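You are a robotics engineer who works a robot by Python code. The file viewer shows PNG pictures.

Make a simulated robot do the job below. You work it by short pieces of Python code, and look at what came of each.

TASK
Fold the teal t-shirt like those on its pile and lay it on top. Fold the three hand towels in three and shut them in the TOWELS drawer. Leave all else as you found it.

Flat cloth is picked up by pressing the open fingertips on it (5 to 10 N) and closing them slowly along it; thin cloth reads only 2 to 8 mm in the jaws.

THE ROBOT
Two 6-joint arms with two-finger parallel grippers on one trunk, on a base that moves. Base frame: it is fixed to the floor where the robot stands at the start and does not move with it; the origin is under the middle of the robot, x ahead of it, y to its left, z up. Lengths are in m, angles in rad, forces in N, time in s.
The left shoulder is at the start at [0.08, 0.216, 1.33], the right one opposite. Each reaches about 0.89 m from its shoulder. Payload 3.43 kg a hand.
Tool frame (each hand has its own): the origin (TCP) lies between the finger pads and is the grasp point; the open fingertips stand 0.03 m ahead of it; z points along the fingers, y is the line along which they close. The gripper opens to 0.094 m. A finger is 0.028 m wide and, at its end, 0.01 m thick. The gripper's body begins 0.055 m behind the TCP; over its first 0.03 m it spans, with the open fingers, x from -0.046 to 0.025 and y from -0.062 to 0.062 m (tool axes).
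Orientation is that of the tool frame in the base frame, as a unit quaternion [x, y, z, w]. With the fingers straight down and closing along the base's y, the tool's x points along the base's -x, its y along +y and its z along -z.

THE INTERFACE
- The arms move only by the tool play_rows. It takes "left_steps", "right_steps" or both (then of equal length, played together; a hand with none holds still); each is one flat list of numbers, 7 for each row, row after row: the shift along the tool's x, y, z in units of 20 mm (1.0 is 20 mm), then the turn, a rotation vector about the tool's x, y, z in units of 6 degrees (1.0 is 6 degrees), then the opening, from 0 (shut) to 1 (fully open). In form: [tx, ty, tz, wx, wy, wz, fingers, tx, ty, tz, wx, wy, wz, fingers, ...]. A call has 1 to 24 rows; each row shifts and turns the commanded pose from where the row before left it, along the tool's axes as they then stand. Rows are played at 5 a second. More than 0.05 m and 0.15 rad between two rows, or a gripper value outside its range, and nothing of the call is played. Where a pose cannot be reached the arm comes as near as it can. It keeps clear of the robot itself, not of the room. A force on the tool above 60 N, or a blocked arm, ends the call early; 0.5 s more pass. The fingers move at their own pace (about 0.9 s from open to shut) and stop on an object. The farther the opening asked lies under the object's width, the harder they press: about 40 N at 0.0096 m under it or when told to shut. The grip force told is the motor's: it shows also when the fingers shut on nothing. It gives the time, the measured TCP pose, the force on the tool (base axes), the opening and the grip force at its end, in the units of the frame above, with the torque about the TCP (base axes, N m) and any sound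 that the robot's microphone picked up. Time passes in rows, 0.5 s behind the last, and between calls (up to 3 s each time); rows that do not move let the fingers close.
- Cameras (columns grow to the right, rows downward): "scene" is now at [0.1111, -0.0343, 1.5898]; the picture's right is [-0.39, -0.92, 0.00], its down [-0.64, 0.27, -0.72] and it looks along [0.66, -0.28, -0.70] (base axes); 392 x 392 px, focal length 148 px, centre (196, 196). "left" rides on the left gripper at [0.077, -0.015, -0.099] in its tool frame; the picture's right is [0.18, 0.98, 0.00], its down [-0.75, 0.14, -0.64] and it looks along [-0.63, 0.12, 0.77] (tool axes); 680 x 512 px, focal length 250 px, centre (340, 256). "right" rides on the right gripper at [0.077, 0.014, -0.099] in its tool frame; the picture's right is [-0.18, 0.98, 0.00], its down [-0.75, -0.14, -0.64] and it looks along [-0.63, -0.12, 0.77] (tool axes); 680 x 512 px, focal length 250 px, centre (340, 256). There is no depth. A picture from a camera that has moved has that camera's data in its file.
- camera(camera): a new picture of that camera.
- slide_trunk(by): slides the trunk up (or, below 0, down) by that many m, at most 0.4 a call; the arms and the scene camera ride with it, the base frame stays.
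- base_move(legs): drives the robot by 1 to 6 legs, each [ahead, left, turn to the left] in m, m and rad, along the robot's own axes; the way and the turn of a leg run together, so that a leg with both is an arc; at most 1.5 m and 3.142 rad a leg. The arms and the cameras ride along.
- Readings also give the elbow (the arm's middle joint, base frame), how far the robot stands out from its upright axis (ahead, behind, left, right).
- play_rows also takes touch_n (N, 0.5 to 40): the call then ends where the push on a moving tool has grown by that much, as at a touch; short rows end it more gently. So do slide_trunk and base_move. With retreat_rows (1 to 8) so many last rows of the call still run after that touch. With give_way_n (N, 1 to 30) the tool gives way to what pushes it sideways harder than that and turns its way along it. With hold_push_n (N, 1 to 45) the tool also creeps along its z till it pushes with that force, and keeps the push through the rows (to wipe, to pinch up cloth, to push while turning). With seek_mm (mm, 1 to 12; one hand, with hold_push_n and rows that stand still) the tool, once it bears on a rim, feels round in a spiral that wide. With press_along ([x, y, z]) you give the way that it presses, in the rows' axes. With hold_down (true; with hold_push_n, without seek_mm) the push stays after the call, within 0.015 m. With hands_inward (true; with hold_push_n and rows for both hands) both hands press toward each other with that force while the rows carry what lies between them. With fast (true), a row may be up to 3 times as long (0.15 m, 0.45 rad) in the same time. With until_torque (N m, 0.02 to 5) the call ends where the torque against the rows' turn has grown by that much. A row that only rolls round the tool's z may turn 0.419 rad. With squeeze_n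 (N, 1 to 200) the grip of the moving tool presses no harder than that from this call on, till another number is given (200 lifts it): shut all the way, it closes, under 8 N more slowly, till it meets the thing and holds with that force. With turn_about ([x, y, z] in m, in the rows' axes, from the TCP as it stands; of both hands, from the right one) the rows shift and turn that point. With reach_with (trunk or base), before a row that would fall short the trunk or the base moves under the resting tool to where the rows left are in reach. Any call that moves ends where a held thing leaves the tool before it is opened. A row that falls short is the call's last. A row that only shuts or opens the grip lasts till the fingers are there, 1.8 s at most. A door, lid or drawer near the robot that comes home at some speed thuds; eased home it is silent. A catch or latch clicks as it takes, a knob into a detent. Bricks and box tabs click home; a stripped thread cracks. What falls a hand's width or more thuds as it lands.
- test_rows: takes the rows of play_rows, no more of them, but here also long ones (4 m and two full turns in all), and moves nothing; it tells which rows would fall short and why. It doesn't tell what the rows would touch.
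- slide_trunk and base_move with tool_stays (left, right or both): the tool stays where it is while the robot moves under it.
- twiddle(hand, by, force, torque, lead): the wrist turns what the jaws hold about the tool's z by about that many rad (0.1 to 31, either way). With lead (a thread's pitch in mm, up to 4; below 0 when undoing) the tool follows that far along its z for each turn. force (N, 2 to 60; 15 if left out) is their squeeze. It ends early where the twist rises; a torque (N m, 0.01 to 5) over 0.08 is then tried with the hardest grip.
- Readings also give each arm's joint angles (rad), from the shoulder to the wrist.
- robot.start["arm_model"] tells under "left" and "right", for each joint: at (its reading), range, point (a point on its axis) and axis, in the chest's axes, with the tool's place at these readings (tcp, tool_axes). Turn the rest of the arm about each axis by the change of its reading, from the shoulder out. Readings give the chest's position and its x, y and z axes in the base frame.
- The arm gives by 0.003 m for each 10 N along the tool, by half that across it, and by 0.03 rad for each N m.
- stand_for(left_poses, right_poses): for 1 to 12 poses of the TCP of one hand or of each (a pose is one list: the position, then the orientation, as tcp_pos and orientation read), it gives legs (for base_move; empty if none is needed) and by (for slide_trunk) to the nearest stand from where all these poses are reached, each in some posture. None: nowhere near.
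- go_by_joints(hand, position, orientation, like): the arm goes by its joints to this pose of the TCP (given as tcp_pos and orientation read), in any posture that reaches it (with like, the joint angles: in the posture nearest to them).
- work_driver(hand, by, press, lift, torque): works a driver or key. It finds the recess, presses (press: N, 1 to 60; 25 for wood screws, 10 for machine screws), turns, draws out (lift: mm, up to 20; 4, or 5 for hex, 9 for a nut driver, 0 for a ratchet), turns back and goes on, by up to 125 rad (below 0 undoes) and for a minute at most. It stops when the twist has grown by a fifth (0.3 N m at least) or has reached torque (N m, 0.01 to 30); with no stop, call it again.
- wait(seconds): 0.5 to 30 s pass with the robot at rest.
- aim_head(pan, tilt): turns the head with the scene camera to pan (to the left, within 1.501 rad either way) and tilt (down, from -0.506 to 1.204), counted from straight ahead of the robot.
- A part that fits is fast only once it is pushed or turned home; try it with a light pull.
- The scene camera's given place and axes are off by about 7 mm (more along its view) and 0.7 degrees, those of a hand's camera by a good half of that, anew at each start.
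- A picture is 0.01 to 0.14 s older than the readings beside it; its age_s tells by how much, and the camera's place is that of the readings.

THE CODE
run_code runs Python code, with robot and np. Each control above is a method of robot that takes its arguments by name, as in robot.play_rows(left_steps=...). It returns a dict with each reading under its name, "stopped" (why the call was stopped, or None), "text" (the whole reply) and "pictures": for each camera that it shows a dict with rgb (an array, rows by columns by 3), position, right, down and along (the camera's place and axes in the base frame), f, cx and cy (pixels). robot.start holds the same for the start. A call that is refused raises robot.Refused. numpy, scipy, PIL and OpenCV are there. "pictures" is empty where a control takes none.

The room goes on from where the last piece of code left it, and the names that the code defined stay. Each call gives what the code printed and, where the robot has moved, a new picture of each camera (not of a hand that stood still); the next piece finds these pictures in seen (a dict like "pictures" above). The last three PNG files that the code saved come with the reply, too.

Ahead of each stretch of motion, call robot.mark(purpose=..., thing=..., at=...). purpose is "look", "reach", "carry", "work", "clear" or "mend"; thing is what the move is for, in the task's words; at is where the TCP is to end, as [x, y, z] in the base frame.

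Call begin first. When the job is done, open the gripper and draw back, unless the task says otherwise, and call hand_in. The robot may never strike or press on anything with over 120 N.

Request:
begin()

```text
The code runs in /workdir/runs/start0.
clock: 0.0
left_tcp_pos: [0.4572, 0.0568, 0.8725]
left_orientation: [0.001, 1.0, 0.0, -0.001]
left_wrist_force: [0.0, 0.0, 0.0]
left_ft_torque: [0.0, 0.0, 0.0]
left_gripper_width: 0.0939
left_gripper_force: 0.2
left_joint angles: [-0.398, 0.19, 0.0, 1.806, 0.0, -1.997, 0.398]
left_elbow: [0.177, 0.175, 0.981]
right_tcp_pos: [0.3614, -0.3896, 0.8423]
right_orientation: [0.001, 1.0, 0.0, 0.0]
right_wrist_force: [0.0, 0.0, 0.0]
right_ft_torque: [0.0, 0.0, 0.0]
right_gripper_width: 0.0939
right_gripper_force: 0.1
right_joint angles: [0.553, -0.044, 0.0, 1.988, 0.0, -1.944, -0.553]
right_elbow: [0.098, -0.227, 0.966]
trunk travel left (down, up): [-0.661, 0.179]
robot x, y, heading: [0.0029, 0.0009, 0.0]
stands out: [0.51, 0.33, 0.31, 0.45]
chest position: [0.0002, -0.0001, 1.3293]
chest axes: [[1.0, 0.0, -0.0002], [0.0, 1.0, 0.0001], [0.0002, -0.0001, 1.0]]
head pan, tilt: [-0.4, 0.773]
at 0 s; pictures: scene, right, left
```

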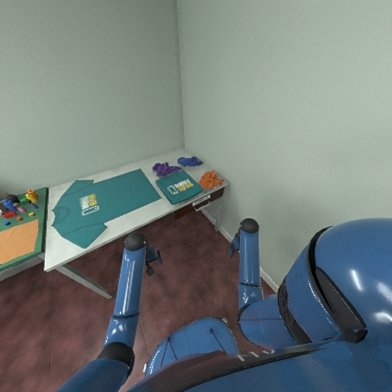

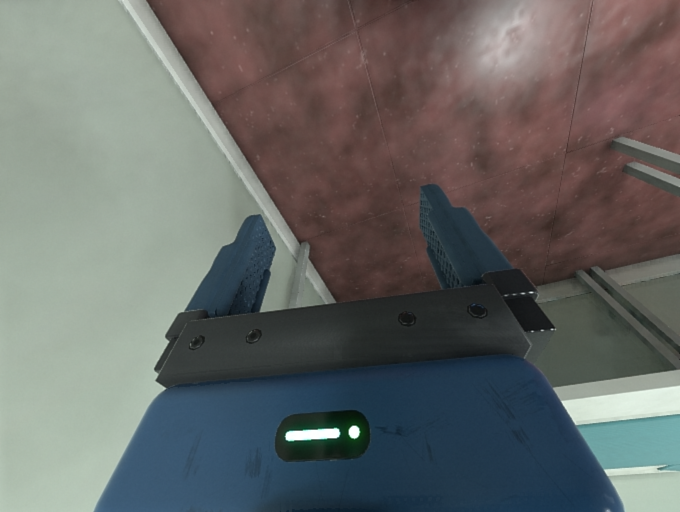

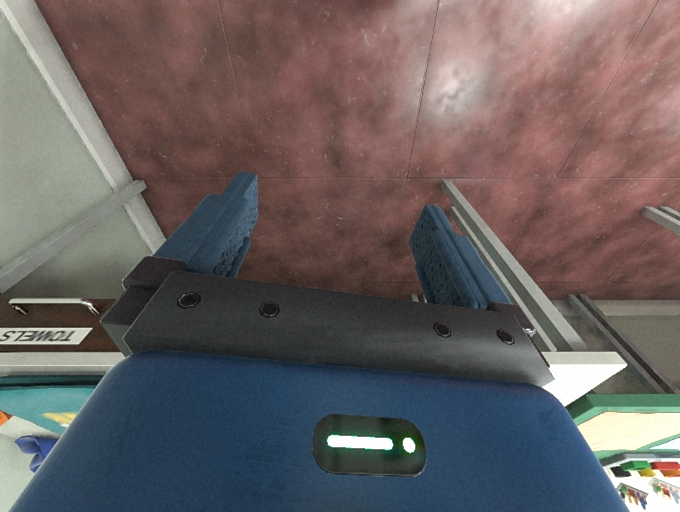

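```python
import numpy as np, cv2, json
from PIL import Image
s=robot.start
print(s.keys())
for k,v in s.items():
    if k not in('pictures','text'): print(k,v)
p=s['pictures']['scene']
print({k:v for k,v in p.items() if k!='rgb'})
Image.fromarray(p['rgb']).crop((0,130,260,310)).resize((1300,900),Image.LANCZOS).save('a.png')
```

```text
dict_keys(['stopped', 'text', 'clock', 'left_tcp_pos', 'left_orientation', 'left_wrist_force', 'left_ft_torque', 'left_gripper_width', 'left_gripper_force', 'left_joint angles', 'left_elbow', 'right_tcp_pos', 'right_orientation', 'right_wrist_force', 'right_ft_torque', 'right_gripper_width', 'right_gripper_force', 'right_joint angles', 'right_elbow', 'trunk travel left (down, up)', 'robot x, y, heading', 'stands out', 'chest position', 'chest axes', 'head pan, tilt', 'pictures', 'arm_model'])
stopped None
clock 0.0
left_tcp_pos [0.4572, 0.0568, 0.8725]
left_orientation [0.001, 1.0, 0.0, -0.001]
left_wrist_force [0.0, 0.0, 0.0]
left_ft_torque [0.0, 0.0, 0.0]
left_gripper_width 0.0939
left_gripper_force 0.2
left_joint angles [-0.398, 0.19, 0.0, 1.806, 0.0, -1.997, 0.398]
left_elbow [0.177, 0.175, 0.981]
right_tcp_pos [0.3614, -0.3896, 0.8423]
right_orientation [0.001, 1.0, 0.0, 0.0]
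right_wrist_force [0.0, 0.0, 0.0]
right_ft_torque [0.0, 0.0, 0.0]
right_gripper_width 0.0939
right_gripper_force 0.1
right_joint angles [0.553, -0.044, 0.0, 1.988, 0.0, -1.944, -0.553]
right_elbow [0.098, -0.227, 0.966]
trunk travel left (down, up) [-0.661, 0.179]
robot x, y, heading [0.0029, 0.0009, 0.0]
stands out [0.51, 0.33, 0.31, 0.45]
chest position [0.0002, -0.0001, 1.3293]
chest axes [[1.0, 0.0, -0.0002], [0.0, 1.0, 0.0001], [0.0002, -0.0001, 1.0]]
head pan, tilt [-0.4, 0.773]
arm_model {'left': {'at': [-0.39828, 0.18989, 0.0, 1.80589, 0.0007, -1.99666, 0.39724], 'range': [[-1.8675, 1.8675], [-1.15192, 2.16421], [0.0, 0.0], [0.03491, 2.56563], [-2.86234, 2.86234], [-2.00713, 2.00713], [-3.00197, 3.00197]], 'point': [[0.0798, 0.2157, 0.1021], [0.0798, 0.2157, 0.0002], [0.0987, 0.2077, -0.1066], [0.1764, 0.1751, -0.3487], [0.2758, 0.1332, -0.3405], [0.4571, 0.0569, -0.2515], [0.457, 0.0569, -0.3215]], 'axis': [[-0.0002, 0.0001, 1.0], [-0.3879, -0.9217, 0.0], [0.0, 0.0, 0.0], [-0.3879, -0.9217, 0.0], [-0.8397, 0.3533, -0.4124], [-0.3882, -0.9216, 0.0007], [0.001, 0.0003, 1.0]], 'slides': [False, False, False, False, False, False, False], 'tcp': [0.4569, 0.0569, -0.4565], 'tool_axes': [[-1.0, 0.0014, 0.001], [0.0014, 1.0, -0.0003], [-0.001, -0.0003, -1.0]]}, 'right': {'at': [0.55397, -0.04276, 0.0, 1.98845, 0.0, -1.94482, -0.55292], 'range': [[-1.8675, 1.8675], [-1.15192, 2.16421], [0.0, 0.0], [0.03491, 2.56563], [-2.86234, 2.86234], [-2.00713, 2.00713], [-3.00197, 3.00197]], 'point': [[0.0798, -0.2155, 0.1021], [0.0798, -0.2156, 0.0002], [0.0758, -0.2131, -0.1084], [0.0981, -0.2269, -0.3635], [0.19, -0.2837, -0.3607], [0.3609, -0.3894, -0.2816], [0.361, -0.3895, -0.3516]], 'axis': [[0.0002, -0.0001, -1.0], [-0.526, -0.8505, 0.0], [0.0, 0.0, 0.0], [-0.526, -0.8505, 0.0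], [0.7914, -0.4895, 0.3663], [-0.526, -0.8505, 0.0], [0.0008, -0.0005, -1.0]], 'slides': [False, False, False, False, False, False, False], 'tcp': [0.3611, -0.3895, -0.4866], 'tool_axes': [[-1.0, 0.001, -0.0008], [0.001, 1.0, -0.0005], [0.0008, -0.0005, -1.0]]}}
{'position': array([ 0.1111, -0.0343,  1.5898]), 'right': array([-0.3895, -0.921 ,  0.    ]), 'down': array([-0.6431,  0.272 , -0.7159]), 'along': array([ 0.6593, -0.2789, -0.6982]), 'f': 147.6, 'cx': 196.0, 'cy': 196.0, 'age_s': 0.035}
at 0 s; pictures: a.png
```

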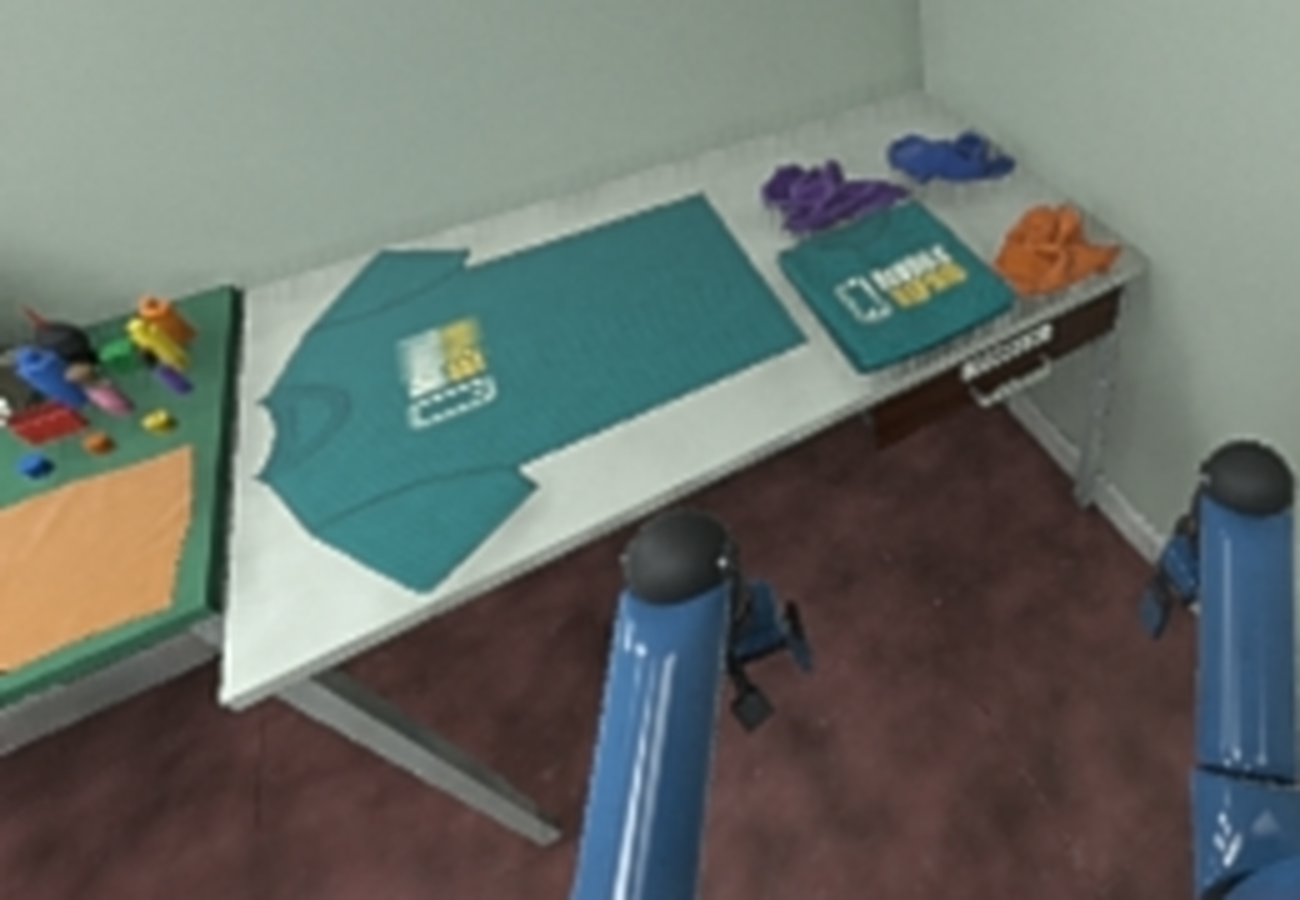

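```python
from scipy.spatial.transform import Rotation as Rot
def ray(p,u,v):
    d=np.array(p['along'])+np.array(p['right'])*(u-p['cx'])/p['f']+np.array(p['down'])*(v-p['cy'])/p['f']
    return np.array(p['position']),d/np.linalg.norm(d)
def onz(p,u,v,z):
    o,d=ray(p,u,v); return o+d*(z-o[2])/d[2]
def proj(p,X):
    d=np.array(X,float)-p['position']; z=d@p['along']
    return np.stack([p['cx']+p['f']*(d@p['right'])/z,p['cy']+p['f']*(d@p['down'])/z],-1)
def tri(obs):
    A=np.zeros((3,3));b=np.zeros(3)
    for p,u,v in obs:
        o,d=ray(p,u,v);M=np.eye(3)-np.outer(d,d);A+=M;b+=M@o
    X=np.linalg.solve(A,b)
    return X,[np.round(proj(p,X)-[u,v],1) for p,u,v in obs]
def crop(p,box,k,name):
    Image.fromarray(p['rgb']).crop(box).resize((int((box[2]-box[0])*k),int((box[3]-box[1])*k)),Image.BICUBIC).save(name)
P0=s['pictures']
np.set_printoptions(precision=4,suppress=True,linewidth=150)
print(tri([(P0['scene'],44.3,269.3),(P0['left'],627,367)]))
print(tri([(P0['scene'],111.5,297.5),(P0['left'],448,182),(P0['right'],615,142)]))
crop(P0['left'],(0,256,200,512),4,'b.png')
crop(P0['left'],(480,256,680,512),4,'c.png')
crop(P0['scene'],(140,145,240,225),12,'a.png')
```

```text
(array([0.6918, 0.5898, 0.7698]), [array([ 0.4, -0.9]), array([ 2.2, -1.8])])
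(array([ 0.7179,  0.5565, -0.0192]), [array([-0.3, -1.3]), array([-0.8, -0.4]), array([ 1.5, -3.2])])
at 0 s; pictures: b.png, c.png, a.png
```

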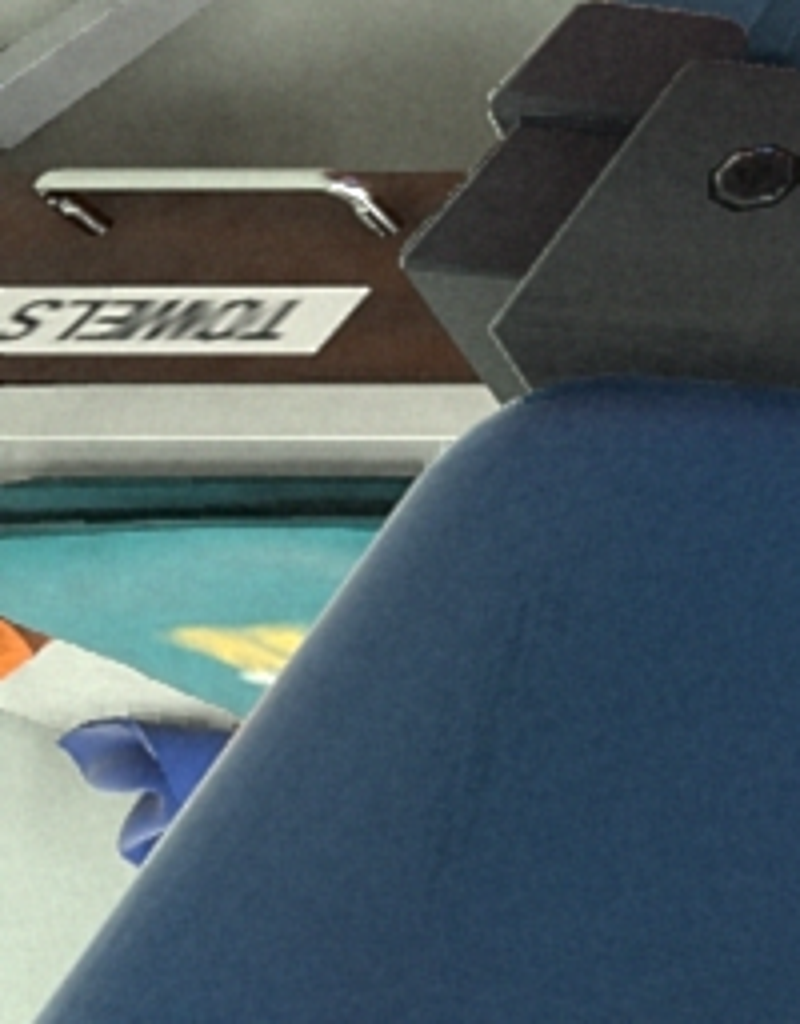

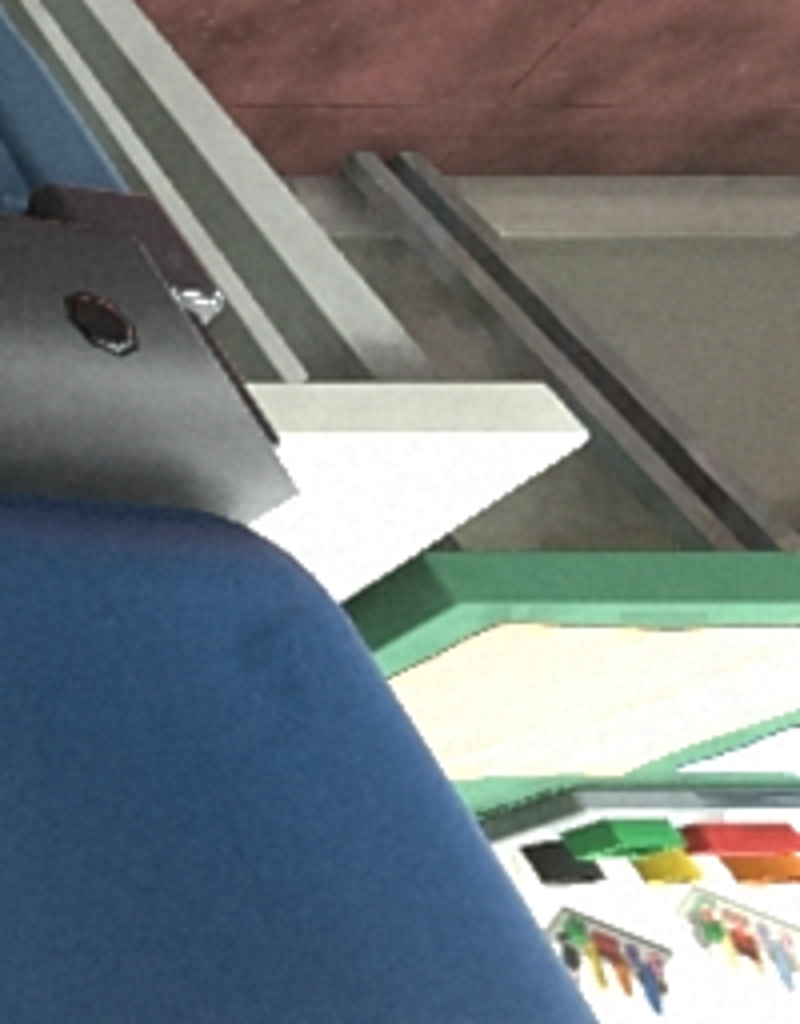

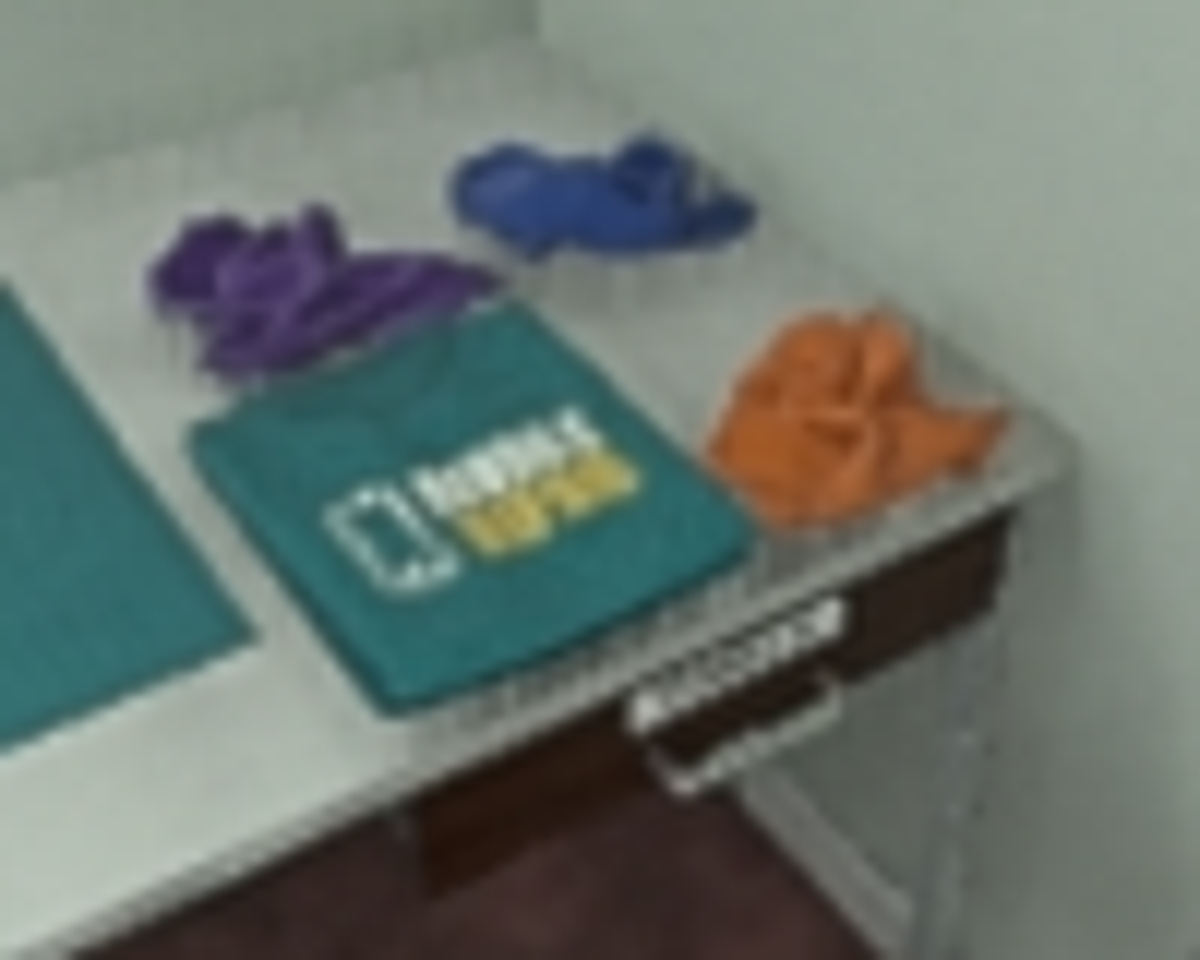

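```python
def topview(p,z,x0=0.55,x1=1.6,y0=-0.95,y1=0.8,res=0.00125,name='a.png',grid=0.1,gain=1.0,marks=()):
    W=int((y1-y0)/res);H=int((x1-x0)/res)
    yy,xx=np.meshgrid(y1-(np.arange(W)+.5)*res,x1-(np.arange(H)+.5)*res)
    X=np.stack([xx,yy,np.full_like(xx,z)],-1)
    uv=proj(p,X).astype(np.float32)-0.5
    front=((X-p['position'])@p['along'])>0.01
    im=cv2.remap(p['rgb'],uv[...,0],uv[...,1],cv2.INTER_CUBIC)
    im[~front]=0
    im=np.clip(im.astype(float)*gain,0,255).astype(np.uint8)
    raw=im.copy()
    if grid:
        ov=im.copy()
        for x in np.arange(np.ceil(x0/grid-1e-6)*grid,x1,grid):
            r=int((x1-x)/res);cv2.line(ov,(0,r),(W,r),(255,255,0),1);cv2.putText(im,'%.2f'%x,(2,r-3),0,0.45,(255,0,0),1);cv2.putText(ov,'%.2f'%x,(2,r-3),0,0.45,(255,0,0),1)
        for y in np.arange(np.ceil(y0/grid-1e-6)*grid,y1,grid):
            c=int((y1-y)/res);cv2.line(ov,(c,0),(c,H),(255,255,0),1);cv2.putText(im,'%.2f'%y,(c+2,14),0,0.45,(255,0,0),1);cv2.putText(ov,'%.2f'%y,(c+2,14),0,0.45,(255,0,0),1)
        im=cv2.addWeighted(ov,0.3,im,0.7,0)
    for m in marks:
        cv2.drawMarker(im,(int((y1-m[1])/res),int((x1-m[0])/res)),(255,0,255),cv2.MARKER_CROSS,12,1)
    if name: Image.fromarray(im).save(name)
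    return raw
topview(P0['scene'],0.78);
```

```text
at 0 s; pictures: a.png
```

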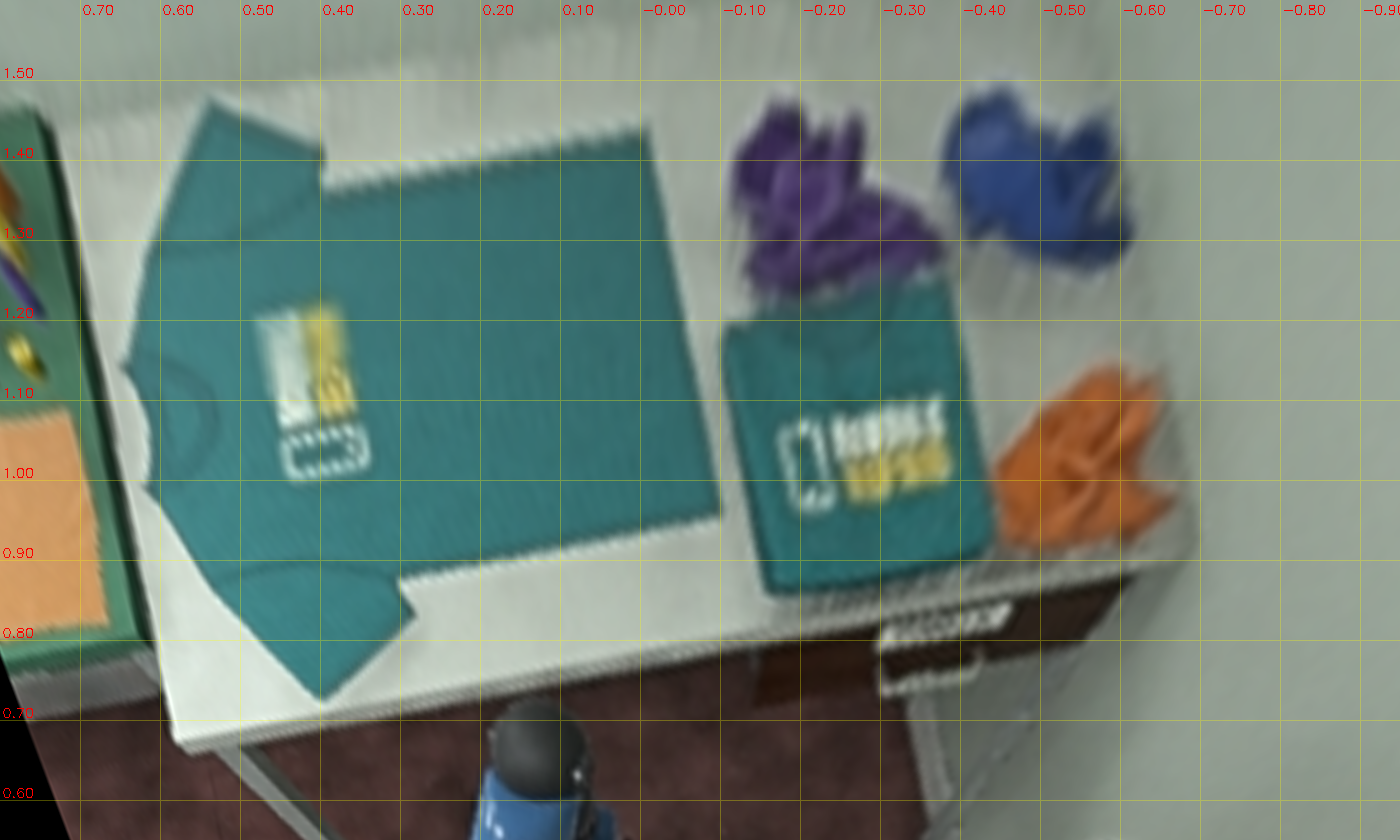

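```python
from scipy.optimize import least_squares
from scipy.spatial.transform import Slerp
from scipy.interpolate import PchipInterpolator, CubicSpline
AM=s['arm_model']
def fk(h,q):
    m=AM[h];R=np.eye(3);t=np.zeros(3);pts=[]
    for i in range(7):
        pt=np.array(m['point'][i]);pts.append(R@pt+t)
        if i==2: continue
        Ri=Rot.from_rotvec(np.array(m['axis'][i])*(q[i]-m['at'][i])).as_matrix()
        t=t+R@(pt-Ri@pt);R=R@Ri
    return R@np.array(m['tcp'])+t,R@np.array(m['tool_axes']).T,pts
IDX=[0,1,3,4,5,6]
def ik(h,pc,Rc,q0):
    rg=np.array(AM[h]['range'])[IDX]
    def f(x):
        q=np.zeros(7);q[IDX]=x;p,R,_=fk(h,q)
        return np.r_[p-pc,0.2*Rot.from_matrix(R@Rc.T).as_rotvec()]
    r=least_squares(f,np.clip(np.array(q0)[IDX],rg[:,0]+1e-4,rg[:,1]-1e-4),bounds=(rg[:,0],rg[:,1]),xtol=1e-5,ftol=1e-6)
    q=np.zeros(7);q[IDX]=r.x
    return q,np.linalg.norm(r.fun)
ST=dict(s)
def upd(r):
    for k,v in r.items():
        if k not in('pictures',): ST[k]=v
    return r
def pose(h): return np.array(ST[h+'_tcp_pos']),Rot.from_quat(ST[h+'_orientation']).as_matrix()
for h in('left','right'): print(fk(h,ST[h+'_joint angles'])[0]+ST['chest position'],ST[h+'_tcp_pos'])
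topview(P0['scene'],0.25,x0=-0.2,x1=0.6,y0=-0.6,y1=0.6,res=0.0015,gain=1.5);
p=P0['scene']
for uv in [(44.3,268),(229,182),(184,149),(49,187),(111.5,297.5),(217,231)]: print(uv,onz(p,*uv,0.78),onz(p,*uv,0))
print([x for x in dir(robot) if not x.startswith('_')])
```

```text
[0.4572 0.057  0.8729] [0.4572, 0.0568, 0.8725]
[ 0.3611 -0.3891  0.8422] [0.3614, -0.3896, 0.8423]
(44.3, 268) [0.6878 0.5845 0.78  ] [ 1.2433  1.1805 -0.    ]
(229, 182) [ 0.9247 -0.6903  0.78  ] [ 1.7083 -1.3222  0.    ]
(184, 149) [ 1.6537 -0.5348  0.78  ] [ 3.1395 -1.0169  0.    ]
(49, 187) [1.4552 0.7349 0.78  ] [2.7499 1.4759 0.    ]
(111.5, 297.5) [0.4104 0.2619 0.78  ] [0.6987 0.5472 0.    ]
(217, 231) [ 0.5322 -0.3566  0.78  ] [ 0.9379 -0.667   0.    ]
['Refused', 'start']
at 0 s; pictures: a.png
```

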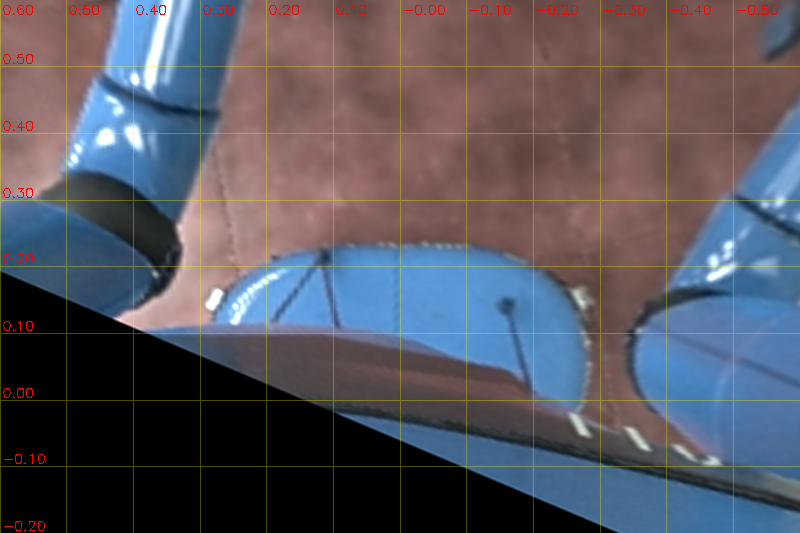

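```python
TH=0.183; TO=np.array([0.688,0.585]); ZT=0.78
def Rz(a): return Rot.from_rotvec([0,0,a]).as_matrix()
def T(a,b,z): return Rz(TH)@np.array([a,b,z])+np.r_[TO,0]
def toT(X): return (np.asarray(X,float)-np.r_[TO,0])@Rz(TH)
R0=np.diag([-1.,1,-1])
def ori(yaw=0,tilt=0,tdir=0,th=None):
    # degrees; fingers lean by tilt towards horizontal direction tdir (table frame)
    th=TH if th is None else th
    d=np.radians(tdir);ax=np.array([np.sin(d),-np.cos(d),0])
    return Rz(th)@Rot.from_rotvec(ax*np.radians(tilt)).as_matrix()@Rz(np.radians(yaw))@R0
OP={'left':1.0,'right':1.0}
def chest(): return np.array(ST['chest position']),np.array(ST['chest axes']).T
def plan(L=None,R=None,v=0.2,w=0.6,nmin=2,ease=0.6,lin=False):
    W={h:x for h,x in(('left',L),('right',R)) if x}
    K={}
    for h,wp in W.items():
        p,Rm=pose(h);o=OP[h];ks=[(p,Rm,o)]
        for x in wp:
            x=list(x)+[None]*(3-len(x))
            p=p if x[0] is None else np.array(x[0],float);Rm=Rm if x[1] is None else x[1];o=o if x[2] is None else x[2]
            ks.append((p,Rm,o))
        K[h]=ks
    n=len(next(iter(K.values())));dur=[]
    for i in range(1,n):
        d=0.05
        for ks in K.values():
            d=max(d,np.linalg.norm(ks[i][0]-ks[i-1][0])/v,Rot.from_matrix(ks[i-1][1].T@ks[i][1]).magnitude()/w,abs(ks[i][2]-ks[i-1][2])*0.9)
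        dur.append(d)
    S=np.r_[0,np.cumsum(dur)]
    N=max(nmin,int(np.ceil((S[-1]+ease*0.7)/0.2)))
    while True:
        tm=(np.arange(N)+.5)*0.2
        sp=np.minimum(1,np.minimum(tm+0.1,N*0.2-tm+0.1)/max(ease,1e-3));ss=np.r_[0,np.cumsum(sp)];ss=np.clip(ss/ss[-1]*S[-1],0,S[-1])
        out={};ok=True
        for h,ks in K.items():
            Pk=np.array([k[0] for k in ks])
            Ps=np.stack([np.interp(ss,S,Pk[:,j]) for j in range(3)],1) if (lin or n==2) else PchipInterpolator(S,Pk)(ss)
            Rs=Slerp(S,Rot.from_matrix([k[1] for k in ks]))(ss).as_matrix()
            Os=np.interp(ss,S,[k[2] for k in ks]);rows=[]
            for i in range(1,N+1):
                dt=Rs[i-1].T@(Ps[i]-Ps[i-1]);dr=Rot.from_matrix(Rs[i-1].T@Rs[i]).as_rotvec()
                if np.linalg.norm(dt)>0.0495 or np.linalg.norm(dr)>0.148: ok=False
                rows.append(np.r_[dt/0.02,np.degrees(dr)/6,np.clip(Os[i],0,1)])
            out[h]=dict(rows=np.array(rows),P=Ps,R=Rs,O=Os)
        if ok: return out
        N+=1
def check(pl,verbose=True,ch=None):
    c,Rc=chest() if ch is None else ch;bad=False
    for h,d in pl.items():
        q=np.array(ST[h+'_joint angles']);E=[];EZ=[];Q=[]
        for p,Rm in zip(d['P'],d['R']):
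            q,e=ik(h,Rc.T@(p-c),Rc.T@Rm,q);E.append(e);Q.append(q);EZ.append((Rc@fk(h,q)[2][3]+c)[2])
        Q=np.array(Q);bad|=max(E)>0.003
        if verbose: print(h,'rows',len(E)-1,'maxerr %.4f'%max(E),[i for i,e in enumerate(E) if e>0.003],'elbow zmin %.3f'%min(EZ),'maxdq %.2f'%np.abs(np.diff(Q,axis=0)).max(),'qend',np.round(q,2))
    return not bad
def test(pl):
    n=len(next(iter(pl.values()))['rows'])
    if n<=24: print(robot.test_rows(**{h+'_steps':[float(x) for x in d['rows'].ravel()] for h,d in pl.items()})['text'])
def show():
    for h in('left','right'):
        print(h,'T',toT(ST[h+'_tcp_pos']),'F',ST[h+'_wrist_force'],'w',ST[h+'_gripper_width'],'g',ST[h+'_gripper_force'])
def play(pl,quiet=False,**kw):
    n=len(next(iter(pl.values()))['rows']);k=int(np.ceil(n/24));cuts=np.linspace(0,n,k+1).astype(int)
    for i,j in zip(cuts[:-1],cuts[1:]):
        r=upd(robot.play_rows(**{h+'_steps':[float(x) for x in d['rows'][i:j].ravel()] for h,d in pl.items()},**kw))
        for h,d in pl.items(): OP[h]=float(d['rows'][j-1][6])
        extra=[l for l in r['text'].split('\n') if not any(l.startswith(x) for x in('clock','left_','right_','trunk','robot x','stands','chest','head'))]
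        if extra: print(extra)
        if r['stopped']: print('STOPPED',r['stopped']);break
    if not quiet: show()
    return r
def mark(purpose,thing,at): robot.mark(purpose=purpose,thing=thing,at=[float(x) for x in at])
for uv in [(52.2,210),(52,225.7),(63,235),(85.5,248.3),(107.5,227.5),(104,223),(161.3,198.3),(140.3,168.7),(93.6,183.3),(93.6,180),(76,180.3),(63,195)]:
    print(uv,toT(onz(P0['scene'],*uv,ZT)))
pl=plan(L=[([0.46,0.31,1.03],ori(-90,25,0,0),0.65)],R=[([0.46,-0.31,1.03],ori(90,25,0,0),0.65)])
check(pl);test(pl)
```

```text
(52.2, 210) [ 0.4602 -0.0225  0.78  ]
(52, 225.7) [ 0.2983 -0.0256  0.78  ]
(63, 235) [ 0.1776 -0.0846  0.78  ]
(85.5, 248.3) [ 0.0034 -0.1918  0.78  ]
(107.5, 227.5) [ 0.0844 -0.3248  0.78  ]
(104, 223) [ 0.1347 -0.3122  0.78  ]
(161.3, 198.3) [ 0.1396 -0.7231  0.78  ]
(140.3, 168.7) [ 0.627  -0.7191  0.78  ]
(93.6, 183.3) [ 0.6299 -0.3109  0.78  ]
(93.6, 180) [ 0.6806 -0.3171  0.78  ]
(76, 180.3) [ 0.7614 -0.1869  0.78  ]
(63, 195) [ 0.602 -0.089  0.78 ]
left rows 16 maxerr 0.0141 [3, 4, 5, 6, 7, 8, 9, 10, 11, 12, 13, 14, 15, 16] elbow zmin 0.970 maxdq 0.16 qend [ 0.31  0.11  0.    2.38  0.15 -2.01 -1.78]
right rows 16 maxerr 0.0141 [11, 12, 13, 14, 15, 16] elbow zmin 0.966 maxdq 0.09 qend [ 0.31  0.11  0.    2.38  0.15 -2.01 -1.78]
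left hand would fall short: row 3, 4, 5, 7 (row 3: joint 5 at its end (1 is at the shoulder); short by 0.023 m and 0.122 rad; the last pose is in reach with the trunk moved by 0.05 m; with reach_with the robot looks for a place from which the rows are in reach)
right hand would fall short: row 11, 13, 15 (row 11: joint 5 at its end (1 is at the shoulder); short by 0.018 m and 0.122 rad; the last pose is in reach with the trunk moved by 0.05 m; with reach_with the robot looks for a place from which the rows are in reach)
at 0 s; pictures: scene
```

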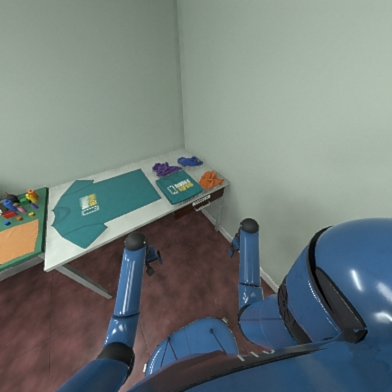

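```python
pl=plan(L=[([0.50,0.30,0.98],ori(-90,30,0,0),0.65)],R=[([0.50,-0.31,0.98],ori(90,30,0,0),0.65)])
def drive_to(a,b,dth=0,**kw):
    x,y,h=ST['robot x, y, heading'];g=T(a,b,0)
    d=Rz(-h)@(g-[x,y,0]);t=TH+dth-h
    # constant twist leg
    if abs(t)>1e-4:
        V=np.array([[np.sin(t)/t,-(1-np.cos(t))/t],[(1-np.cos(t))/t,np.sin(t)/t]]);l=np.linalg.solve(V,d[:2])
    else: l=d[:2]
    r=upd(robot.base_move(legs=[[float(l[0]),float(l[1]),float(t)]],**kw))
    x,y,h=ST['robot x, y, heading'];print('base',toT([x,y,0]),h-TH,r['stopped'],ST['stands out'])
    return r
if check(pl):
    mark('reach','teal t-shirt',T(0.22,-0.10,0.98))
    play(pl)
    r=drive_to(-0.29,-0.40)
    r=upd(robot.aim_head(pan=0.0,tilt=0.95))
    print(r['text'])
```

```text
left rows 16 maxerr 0.0005 [] elbow zmin 0.970 maxdq 0.16 qend [ 0.26  0.09  0.    2.22  0.13 -1.8  -1.77]
right rows 16 maxerr 0.0000 [] elbow zmin 0.966 maxdq 0.10 qend [ 0.29  0.09  0.    2.21  0.15 -1.8  -1.79]
["left joints allow a turn about the tool's z of: [1.222, -4.712]", "right joints allow a turn about the tool's z of: [4.712, -1.222]"]
left T [-0.2373 -0.2458  0.9806] F [0.9, -1.1, 0.0] w 0.0601 g 0.0
right T [-0.3481 -0.8453  0.9805] F [-2.3, -0.9, -2.5] w 0.0601 g 0.1
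base [-0.2928 -0.4025  0.    ] 0.0040000000000000036 None [0.55, 0.38, 0.4, 0.42]
clock: 9.7
left_tcp_pos: [0.9078, 0.5273, 0.9802]
left_orientation: [0.617, 0.744, 0.2, 0.163]
left_wrist_force: [2.1, -1.0, 0.4]
left_ft_torque: [0.09, 0.37, -0.01]
left_gripper_width: 0.0601
left_gripper_force: 0.0
left_joint angles: [0.258, 0.087, 0.0, 2.222, 0.129, -1.799, -1.77]
left_elbow: [0.573, 0.395, 0.972]
right_tcp_pos: [1.0219, -0.0717, 0.98]
right_orientation: [0.745, -0.613, 0.165, -0.202]
right_wrist_force: [-0.7, 1.5, 0.5]
right_ft_torque: [-0.03, 0.01, -0.18]
right_gripper_width: 0.0601
right_gripper_force: 0.0
right_joint angles: [0.291, 0.091, 0.0, 2.215, 0.154, -1.794, -1.794]
right_elbow: [0.661, -0.065, 0.972]
trunk travel left (down, up): [-0.661, 0.179]
robot x, y, heading: [0.4731, 0.1359, 0.187]
stands out: [0.55, 0.38, 0.4, 0.42]
chest position: [0.4734, 0.1391, 1.3293]
chest axes: [[0.9824, 0.187, -0.0002], [-0.187, 0.9824, 0.0], [0.0002, 0.0, 1.0]]
head pan, tilt: [-0.002, 0.948]
at 10 s; pictures: scene, right, left
```

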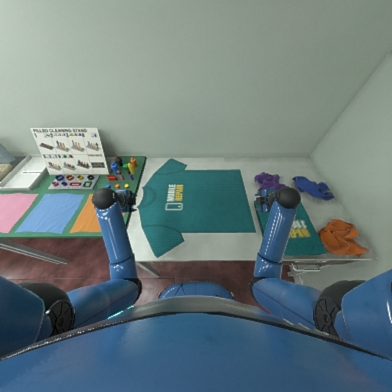

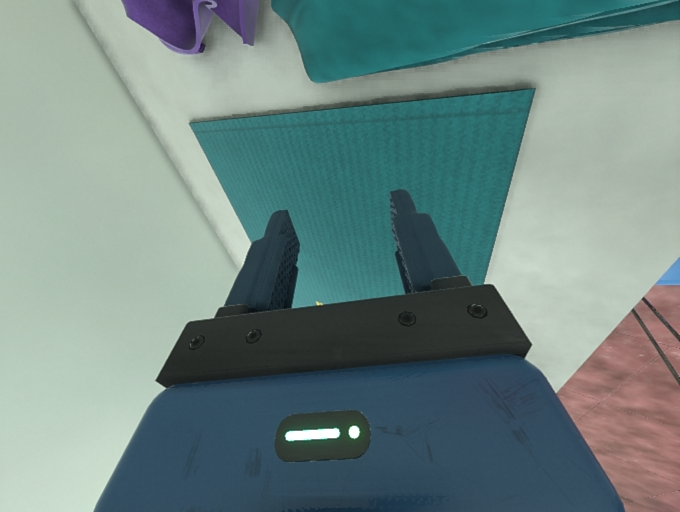

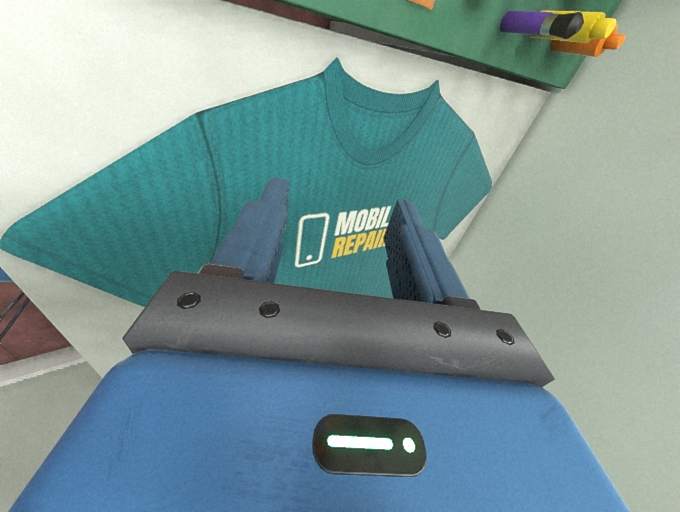

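```python
P1=dict(seen)
def tv(p,z=None,a0=-0.1,a1=0.85,b0=-1.4,b1=0.1,res=0.00125,name='a.png',grid=0.1,gain=1.0,marks=()):
    z=ZT if z is None else z
    q=dict(p);q['position']=toT(p['position'])
    for k in('right','down','along'): q[k]=np.array(p[k])@Rz(TH)
    return topview(q,z,a0,a1,b0,b1,res,name,grid,gain,marks)
S,Lc,Rc_=P1['scene'],P1['left'],P1['right']
crop(S,(120,140,380,280),5,'a.png')
crop(Rc_,(100,0,680,150),2.4,'b.png')
crop(Lc,(280,30,500,280),4,'c.png')
```

```text
at 10 s; pictures: a.png, b.png, c.png
```

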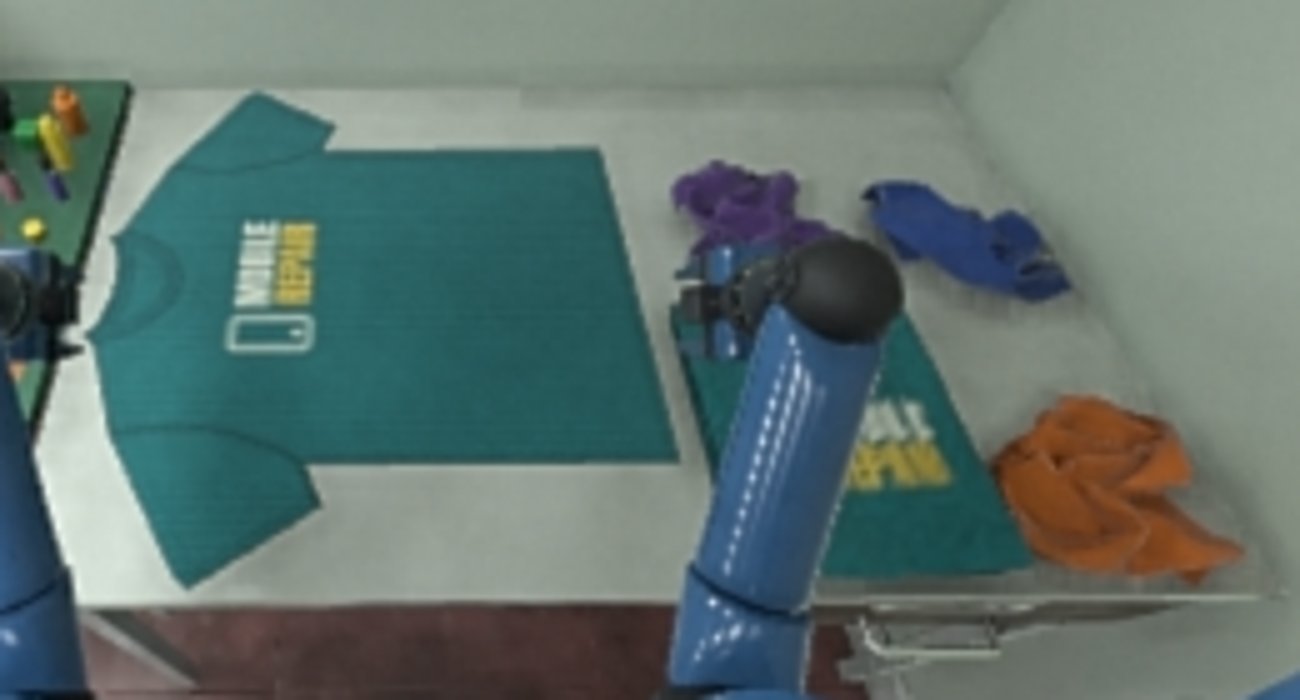

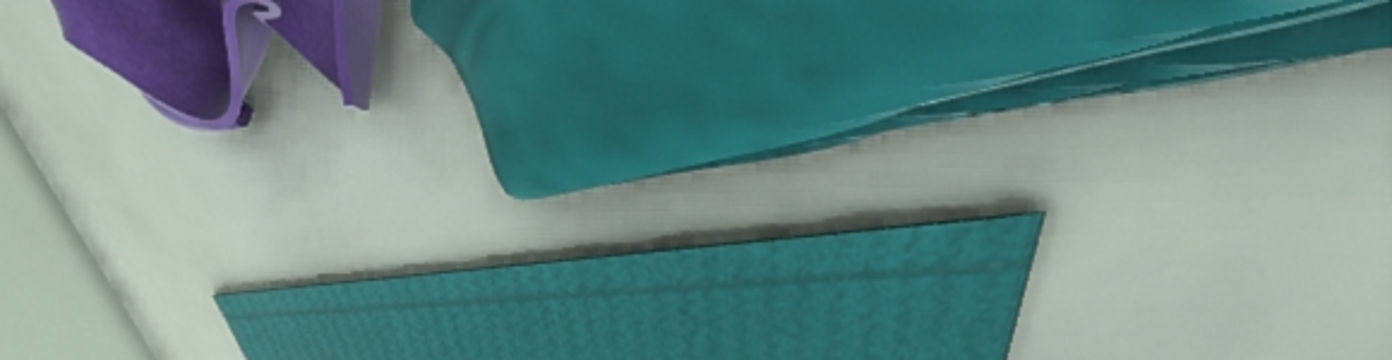

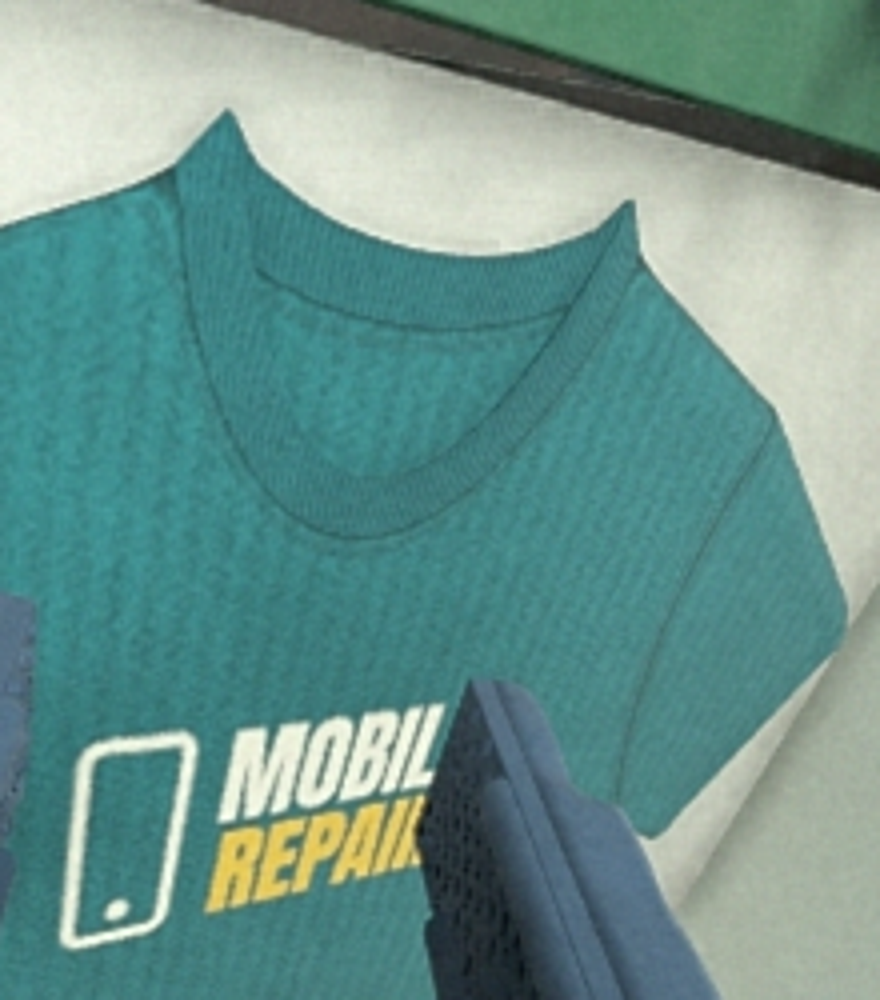

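```python
def sc(u,v): return (S,120+u/5,140+v/5)
pts={'hemN':[sc(679,461),(Rc_,535.3,88.3),(P0['scene'],161.3,198.3)],
'hemF':[sc(598,148),(Rc_,189.7,122.7),(P0['scene'],140.3,168.7)],
'colN':[sc(85,336),(Lc,337,57),(P0['scene'],51.5,225.7)],
'colF':[sc(110,236),(Lc,438,80),(P0['scene'],51.6,210.3)],
'slvN':[sc(187,589),(Lc,-1,243),(P0['scene'],85.3,248.6)],
'slvF':[sc(257,91),(Lc,492,186),(P0['scene'],76.2,180.2)],
'shN':[sc(111,433),(Lc,201,112),(P0['scene'],63,235.5)],
'phone':[sc(312,350),(Lc,296,266.5)],
}
for k,o in pts.items():
    X,e=tri(o);print(k,toT(X),e)
tv(Lc,0.783,a0=-0.05,a1=0.8,b0=-0.45,b1=0.05,res=0.001,name='b.png',grid=0.05)
tv(Rc_,0.783,a0=-0.05,a1=0.8,b0=-0.95,b1=-0.45,res=0.001,name='c.png',grid=0.05)
tv(S,0.783);
```

```text
hemN [ 0.1367 -0.7287  0.7826] [array([-1. , -0.3]), array([1.7, 1.9]), array([ 0.8, -0.3])]
hemF [ 0.6356 -0.7246  0.7761] [array([-0.5,  0.2]), array([-0.2,  0.4]), array([ 0.4, -0.3])]
colN [ 0.2977 -0.0263  0.783 ] [array([-0.1, -0.3]), array([-2.5, -1.9]), array([ 0.3, -0.2])]
colF [ 0.4494 -0.0261  0.7883] [array([-0.2,  0.4]), array([ 1.4, -1.1]), array([ 0.4, -0.3])]
slvN [-0.0009 -0.1977  0.7822] [array([-0.8, -0.5]), array([-6.1, -0.8]), array([ 1.2, -0.4])]
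slvF [ 0.7557 -0.1939  0.7828] [array([-0.3,  0.3]), array([ 1.6, -0.1]), array([ 0.6, -0.1])]
shN [ 0.1695 -0.0866  0.7817] [array([-0.1, -0.5]), array([-2.2, -0.2]), array([0.2, 0.2])]
phone [ 0.281  -0.3125  0.7776] [array([ 0. , -0.2]), array([-0.6, -0.1])]
at 10 s; pictures: b.png, c.png, a.png
```

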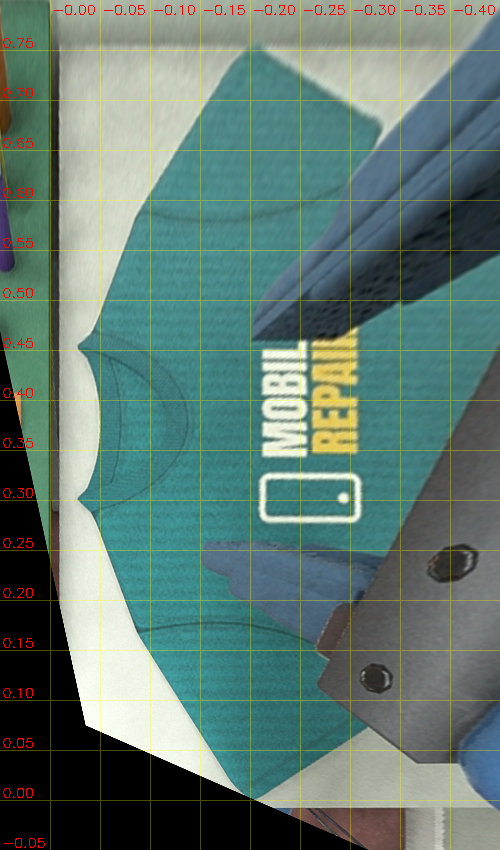

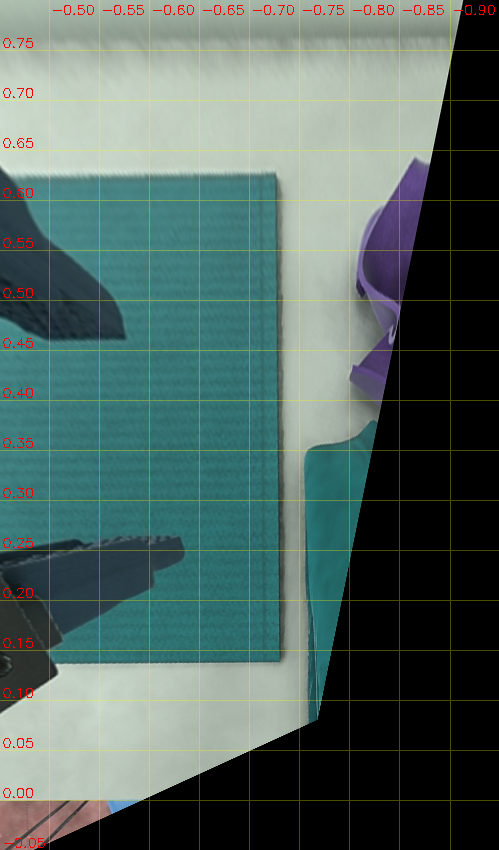

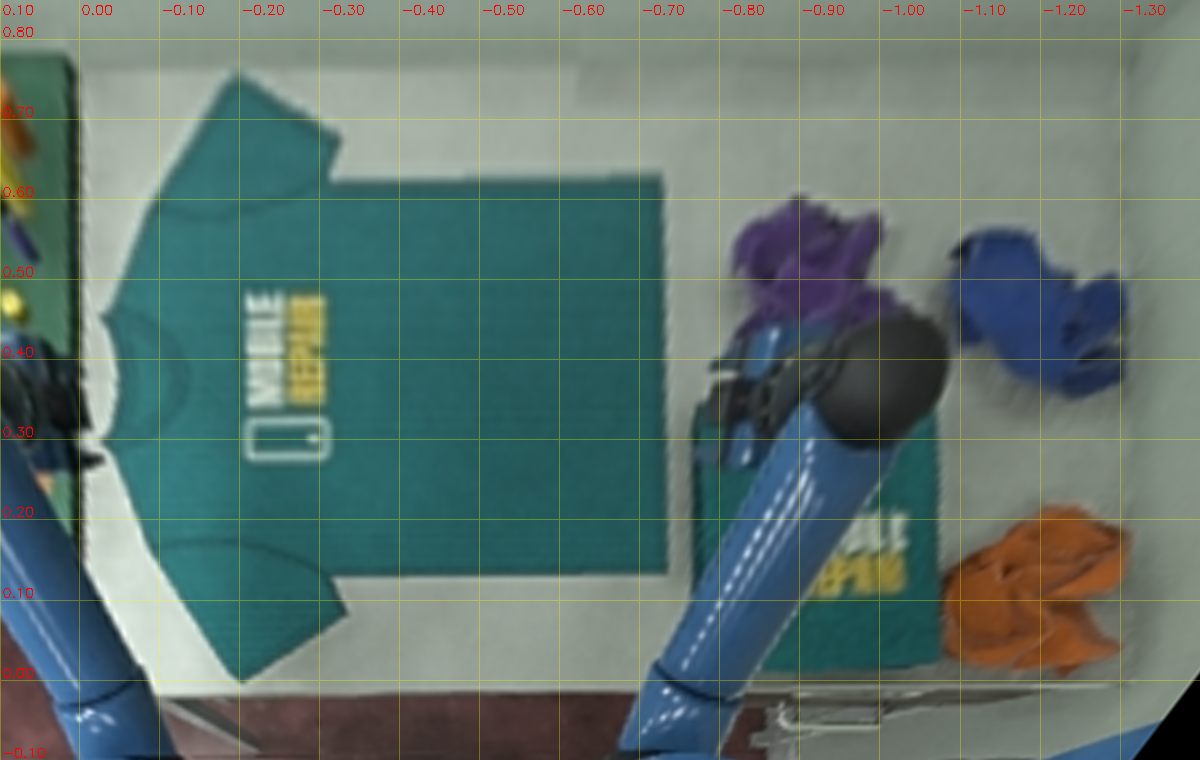

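```python
def s2(u,v): return (P0['scene'],140+u/12,145+v/12)
for k,o in {'pFL':[s2(190,432),sc(672,309),(Rc_,315,82)],'pNR':[s2(753,528),sc(1031,565)]}.items():
    X,e=tri(o);print(k,toT(X),e)
for uv in [(190,432),(512,297),(753,528),(385,703)]: print(toT(onz(*s2(*uv),0.805)))
bL,bR=-0.087,-0.705
pl=plan(L=[(T(0.238,bL,0.89),ori(-90)),(T(0.238,bL,0.822),)],R=[(T(0.242,bR,0.89),ori(90)),(T(0.242,bR,0.822),)],v=0.15,w=0.5)
if check(pl):
    mark('reach','teal t-shirt',T(0.238,bL,0.812))
    play(pl)
```

```text
pFL [ 0.3214 -0.7592  0.813 ] [array([-0.1,  0.1]), array([ 0.1, -0.3]), array([ 1.6, -0.4])]
pNR [ 0.0088 -1.0241  0.8316] [array([ 0.3, -0.5]), array([-1.1,  0.4])]
[ 0.3322 -0.7626  0.805 ]
[ 0.3524 -1.0363  0.805 ]
[ 0.0289 -1.0364  0.805 ]
[ 0.0214 -0.7594  0.805 ]
left rows 10 maxerr 0.0000 [] elbow zmin 0.972 maxdq 0.11 qend [ 0.21  0.3   0.    1.48 -0.   -1.79 -1.78]
right rows 10 maxerr 0.0000 [] elbow zmin 0.972 maxdq 0.11 qend [ 0.2   0.31  0.    1.48  0.   -1.79 -1.77]
["left joints allow a turn about the tool's z of: [1.222, -4.712]", "right joints allow a turn about the tool's z of: [4.712, -1.222]"]
left T [ 0.238  -0.087   0.8222] F [1.0, -1.0, 0.5] w 0.0601 g 0.1
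right T [ 0.2416 -0.7053  0.8219] F [-0.8, 1.0, 2.3] w 0.0601 g 0.1
at 12 s; pictures: scene, right, left
```

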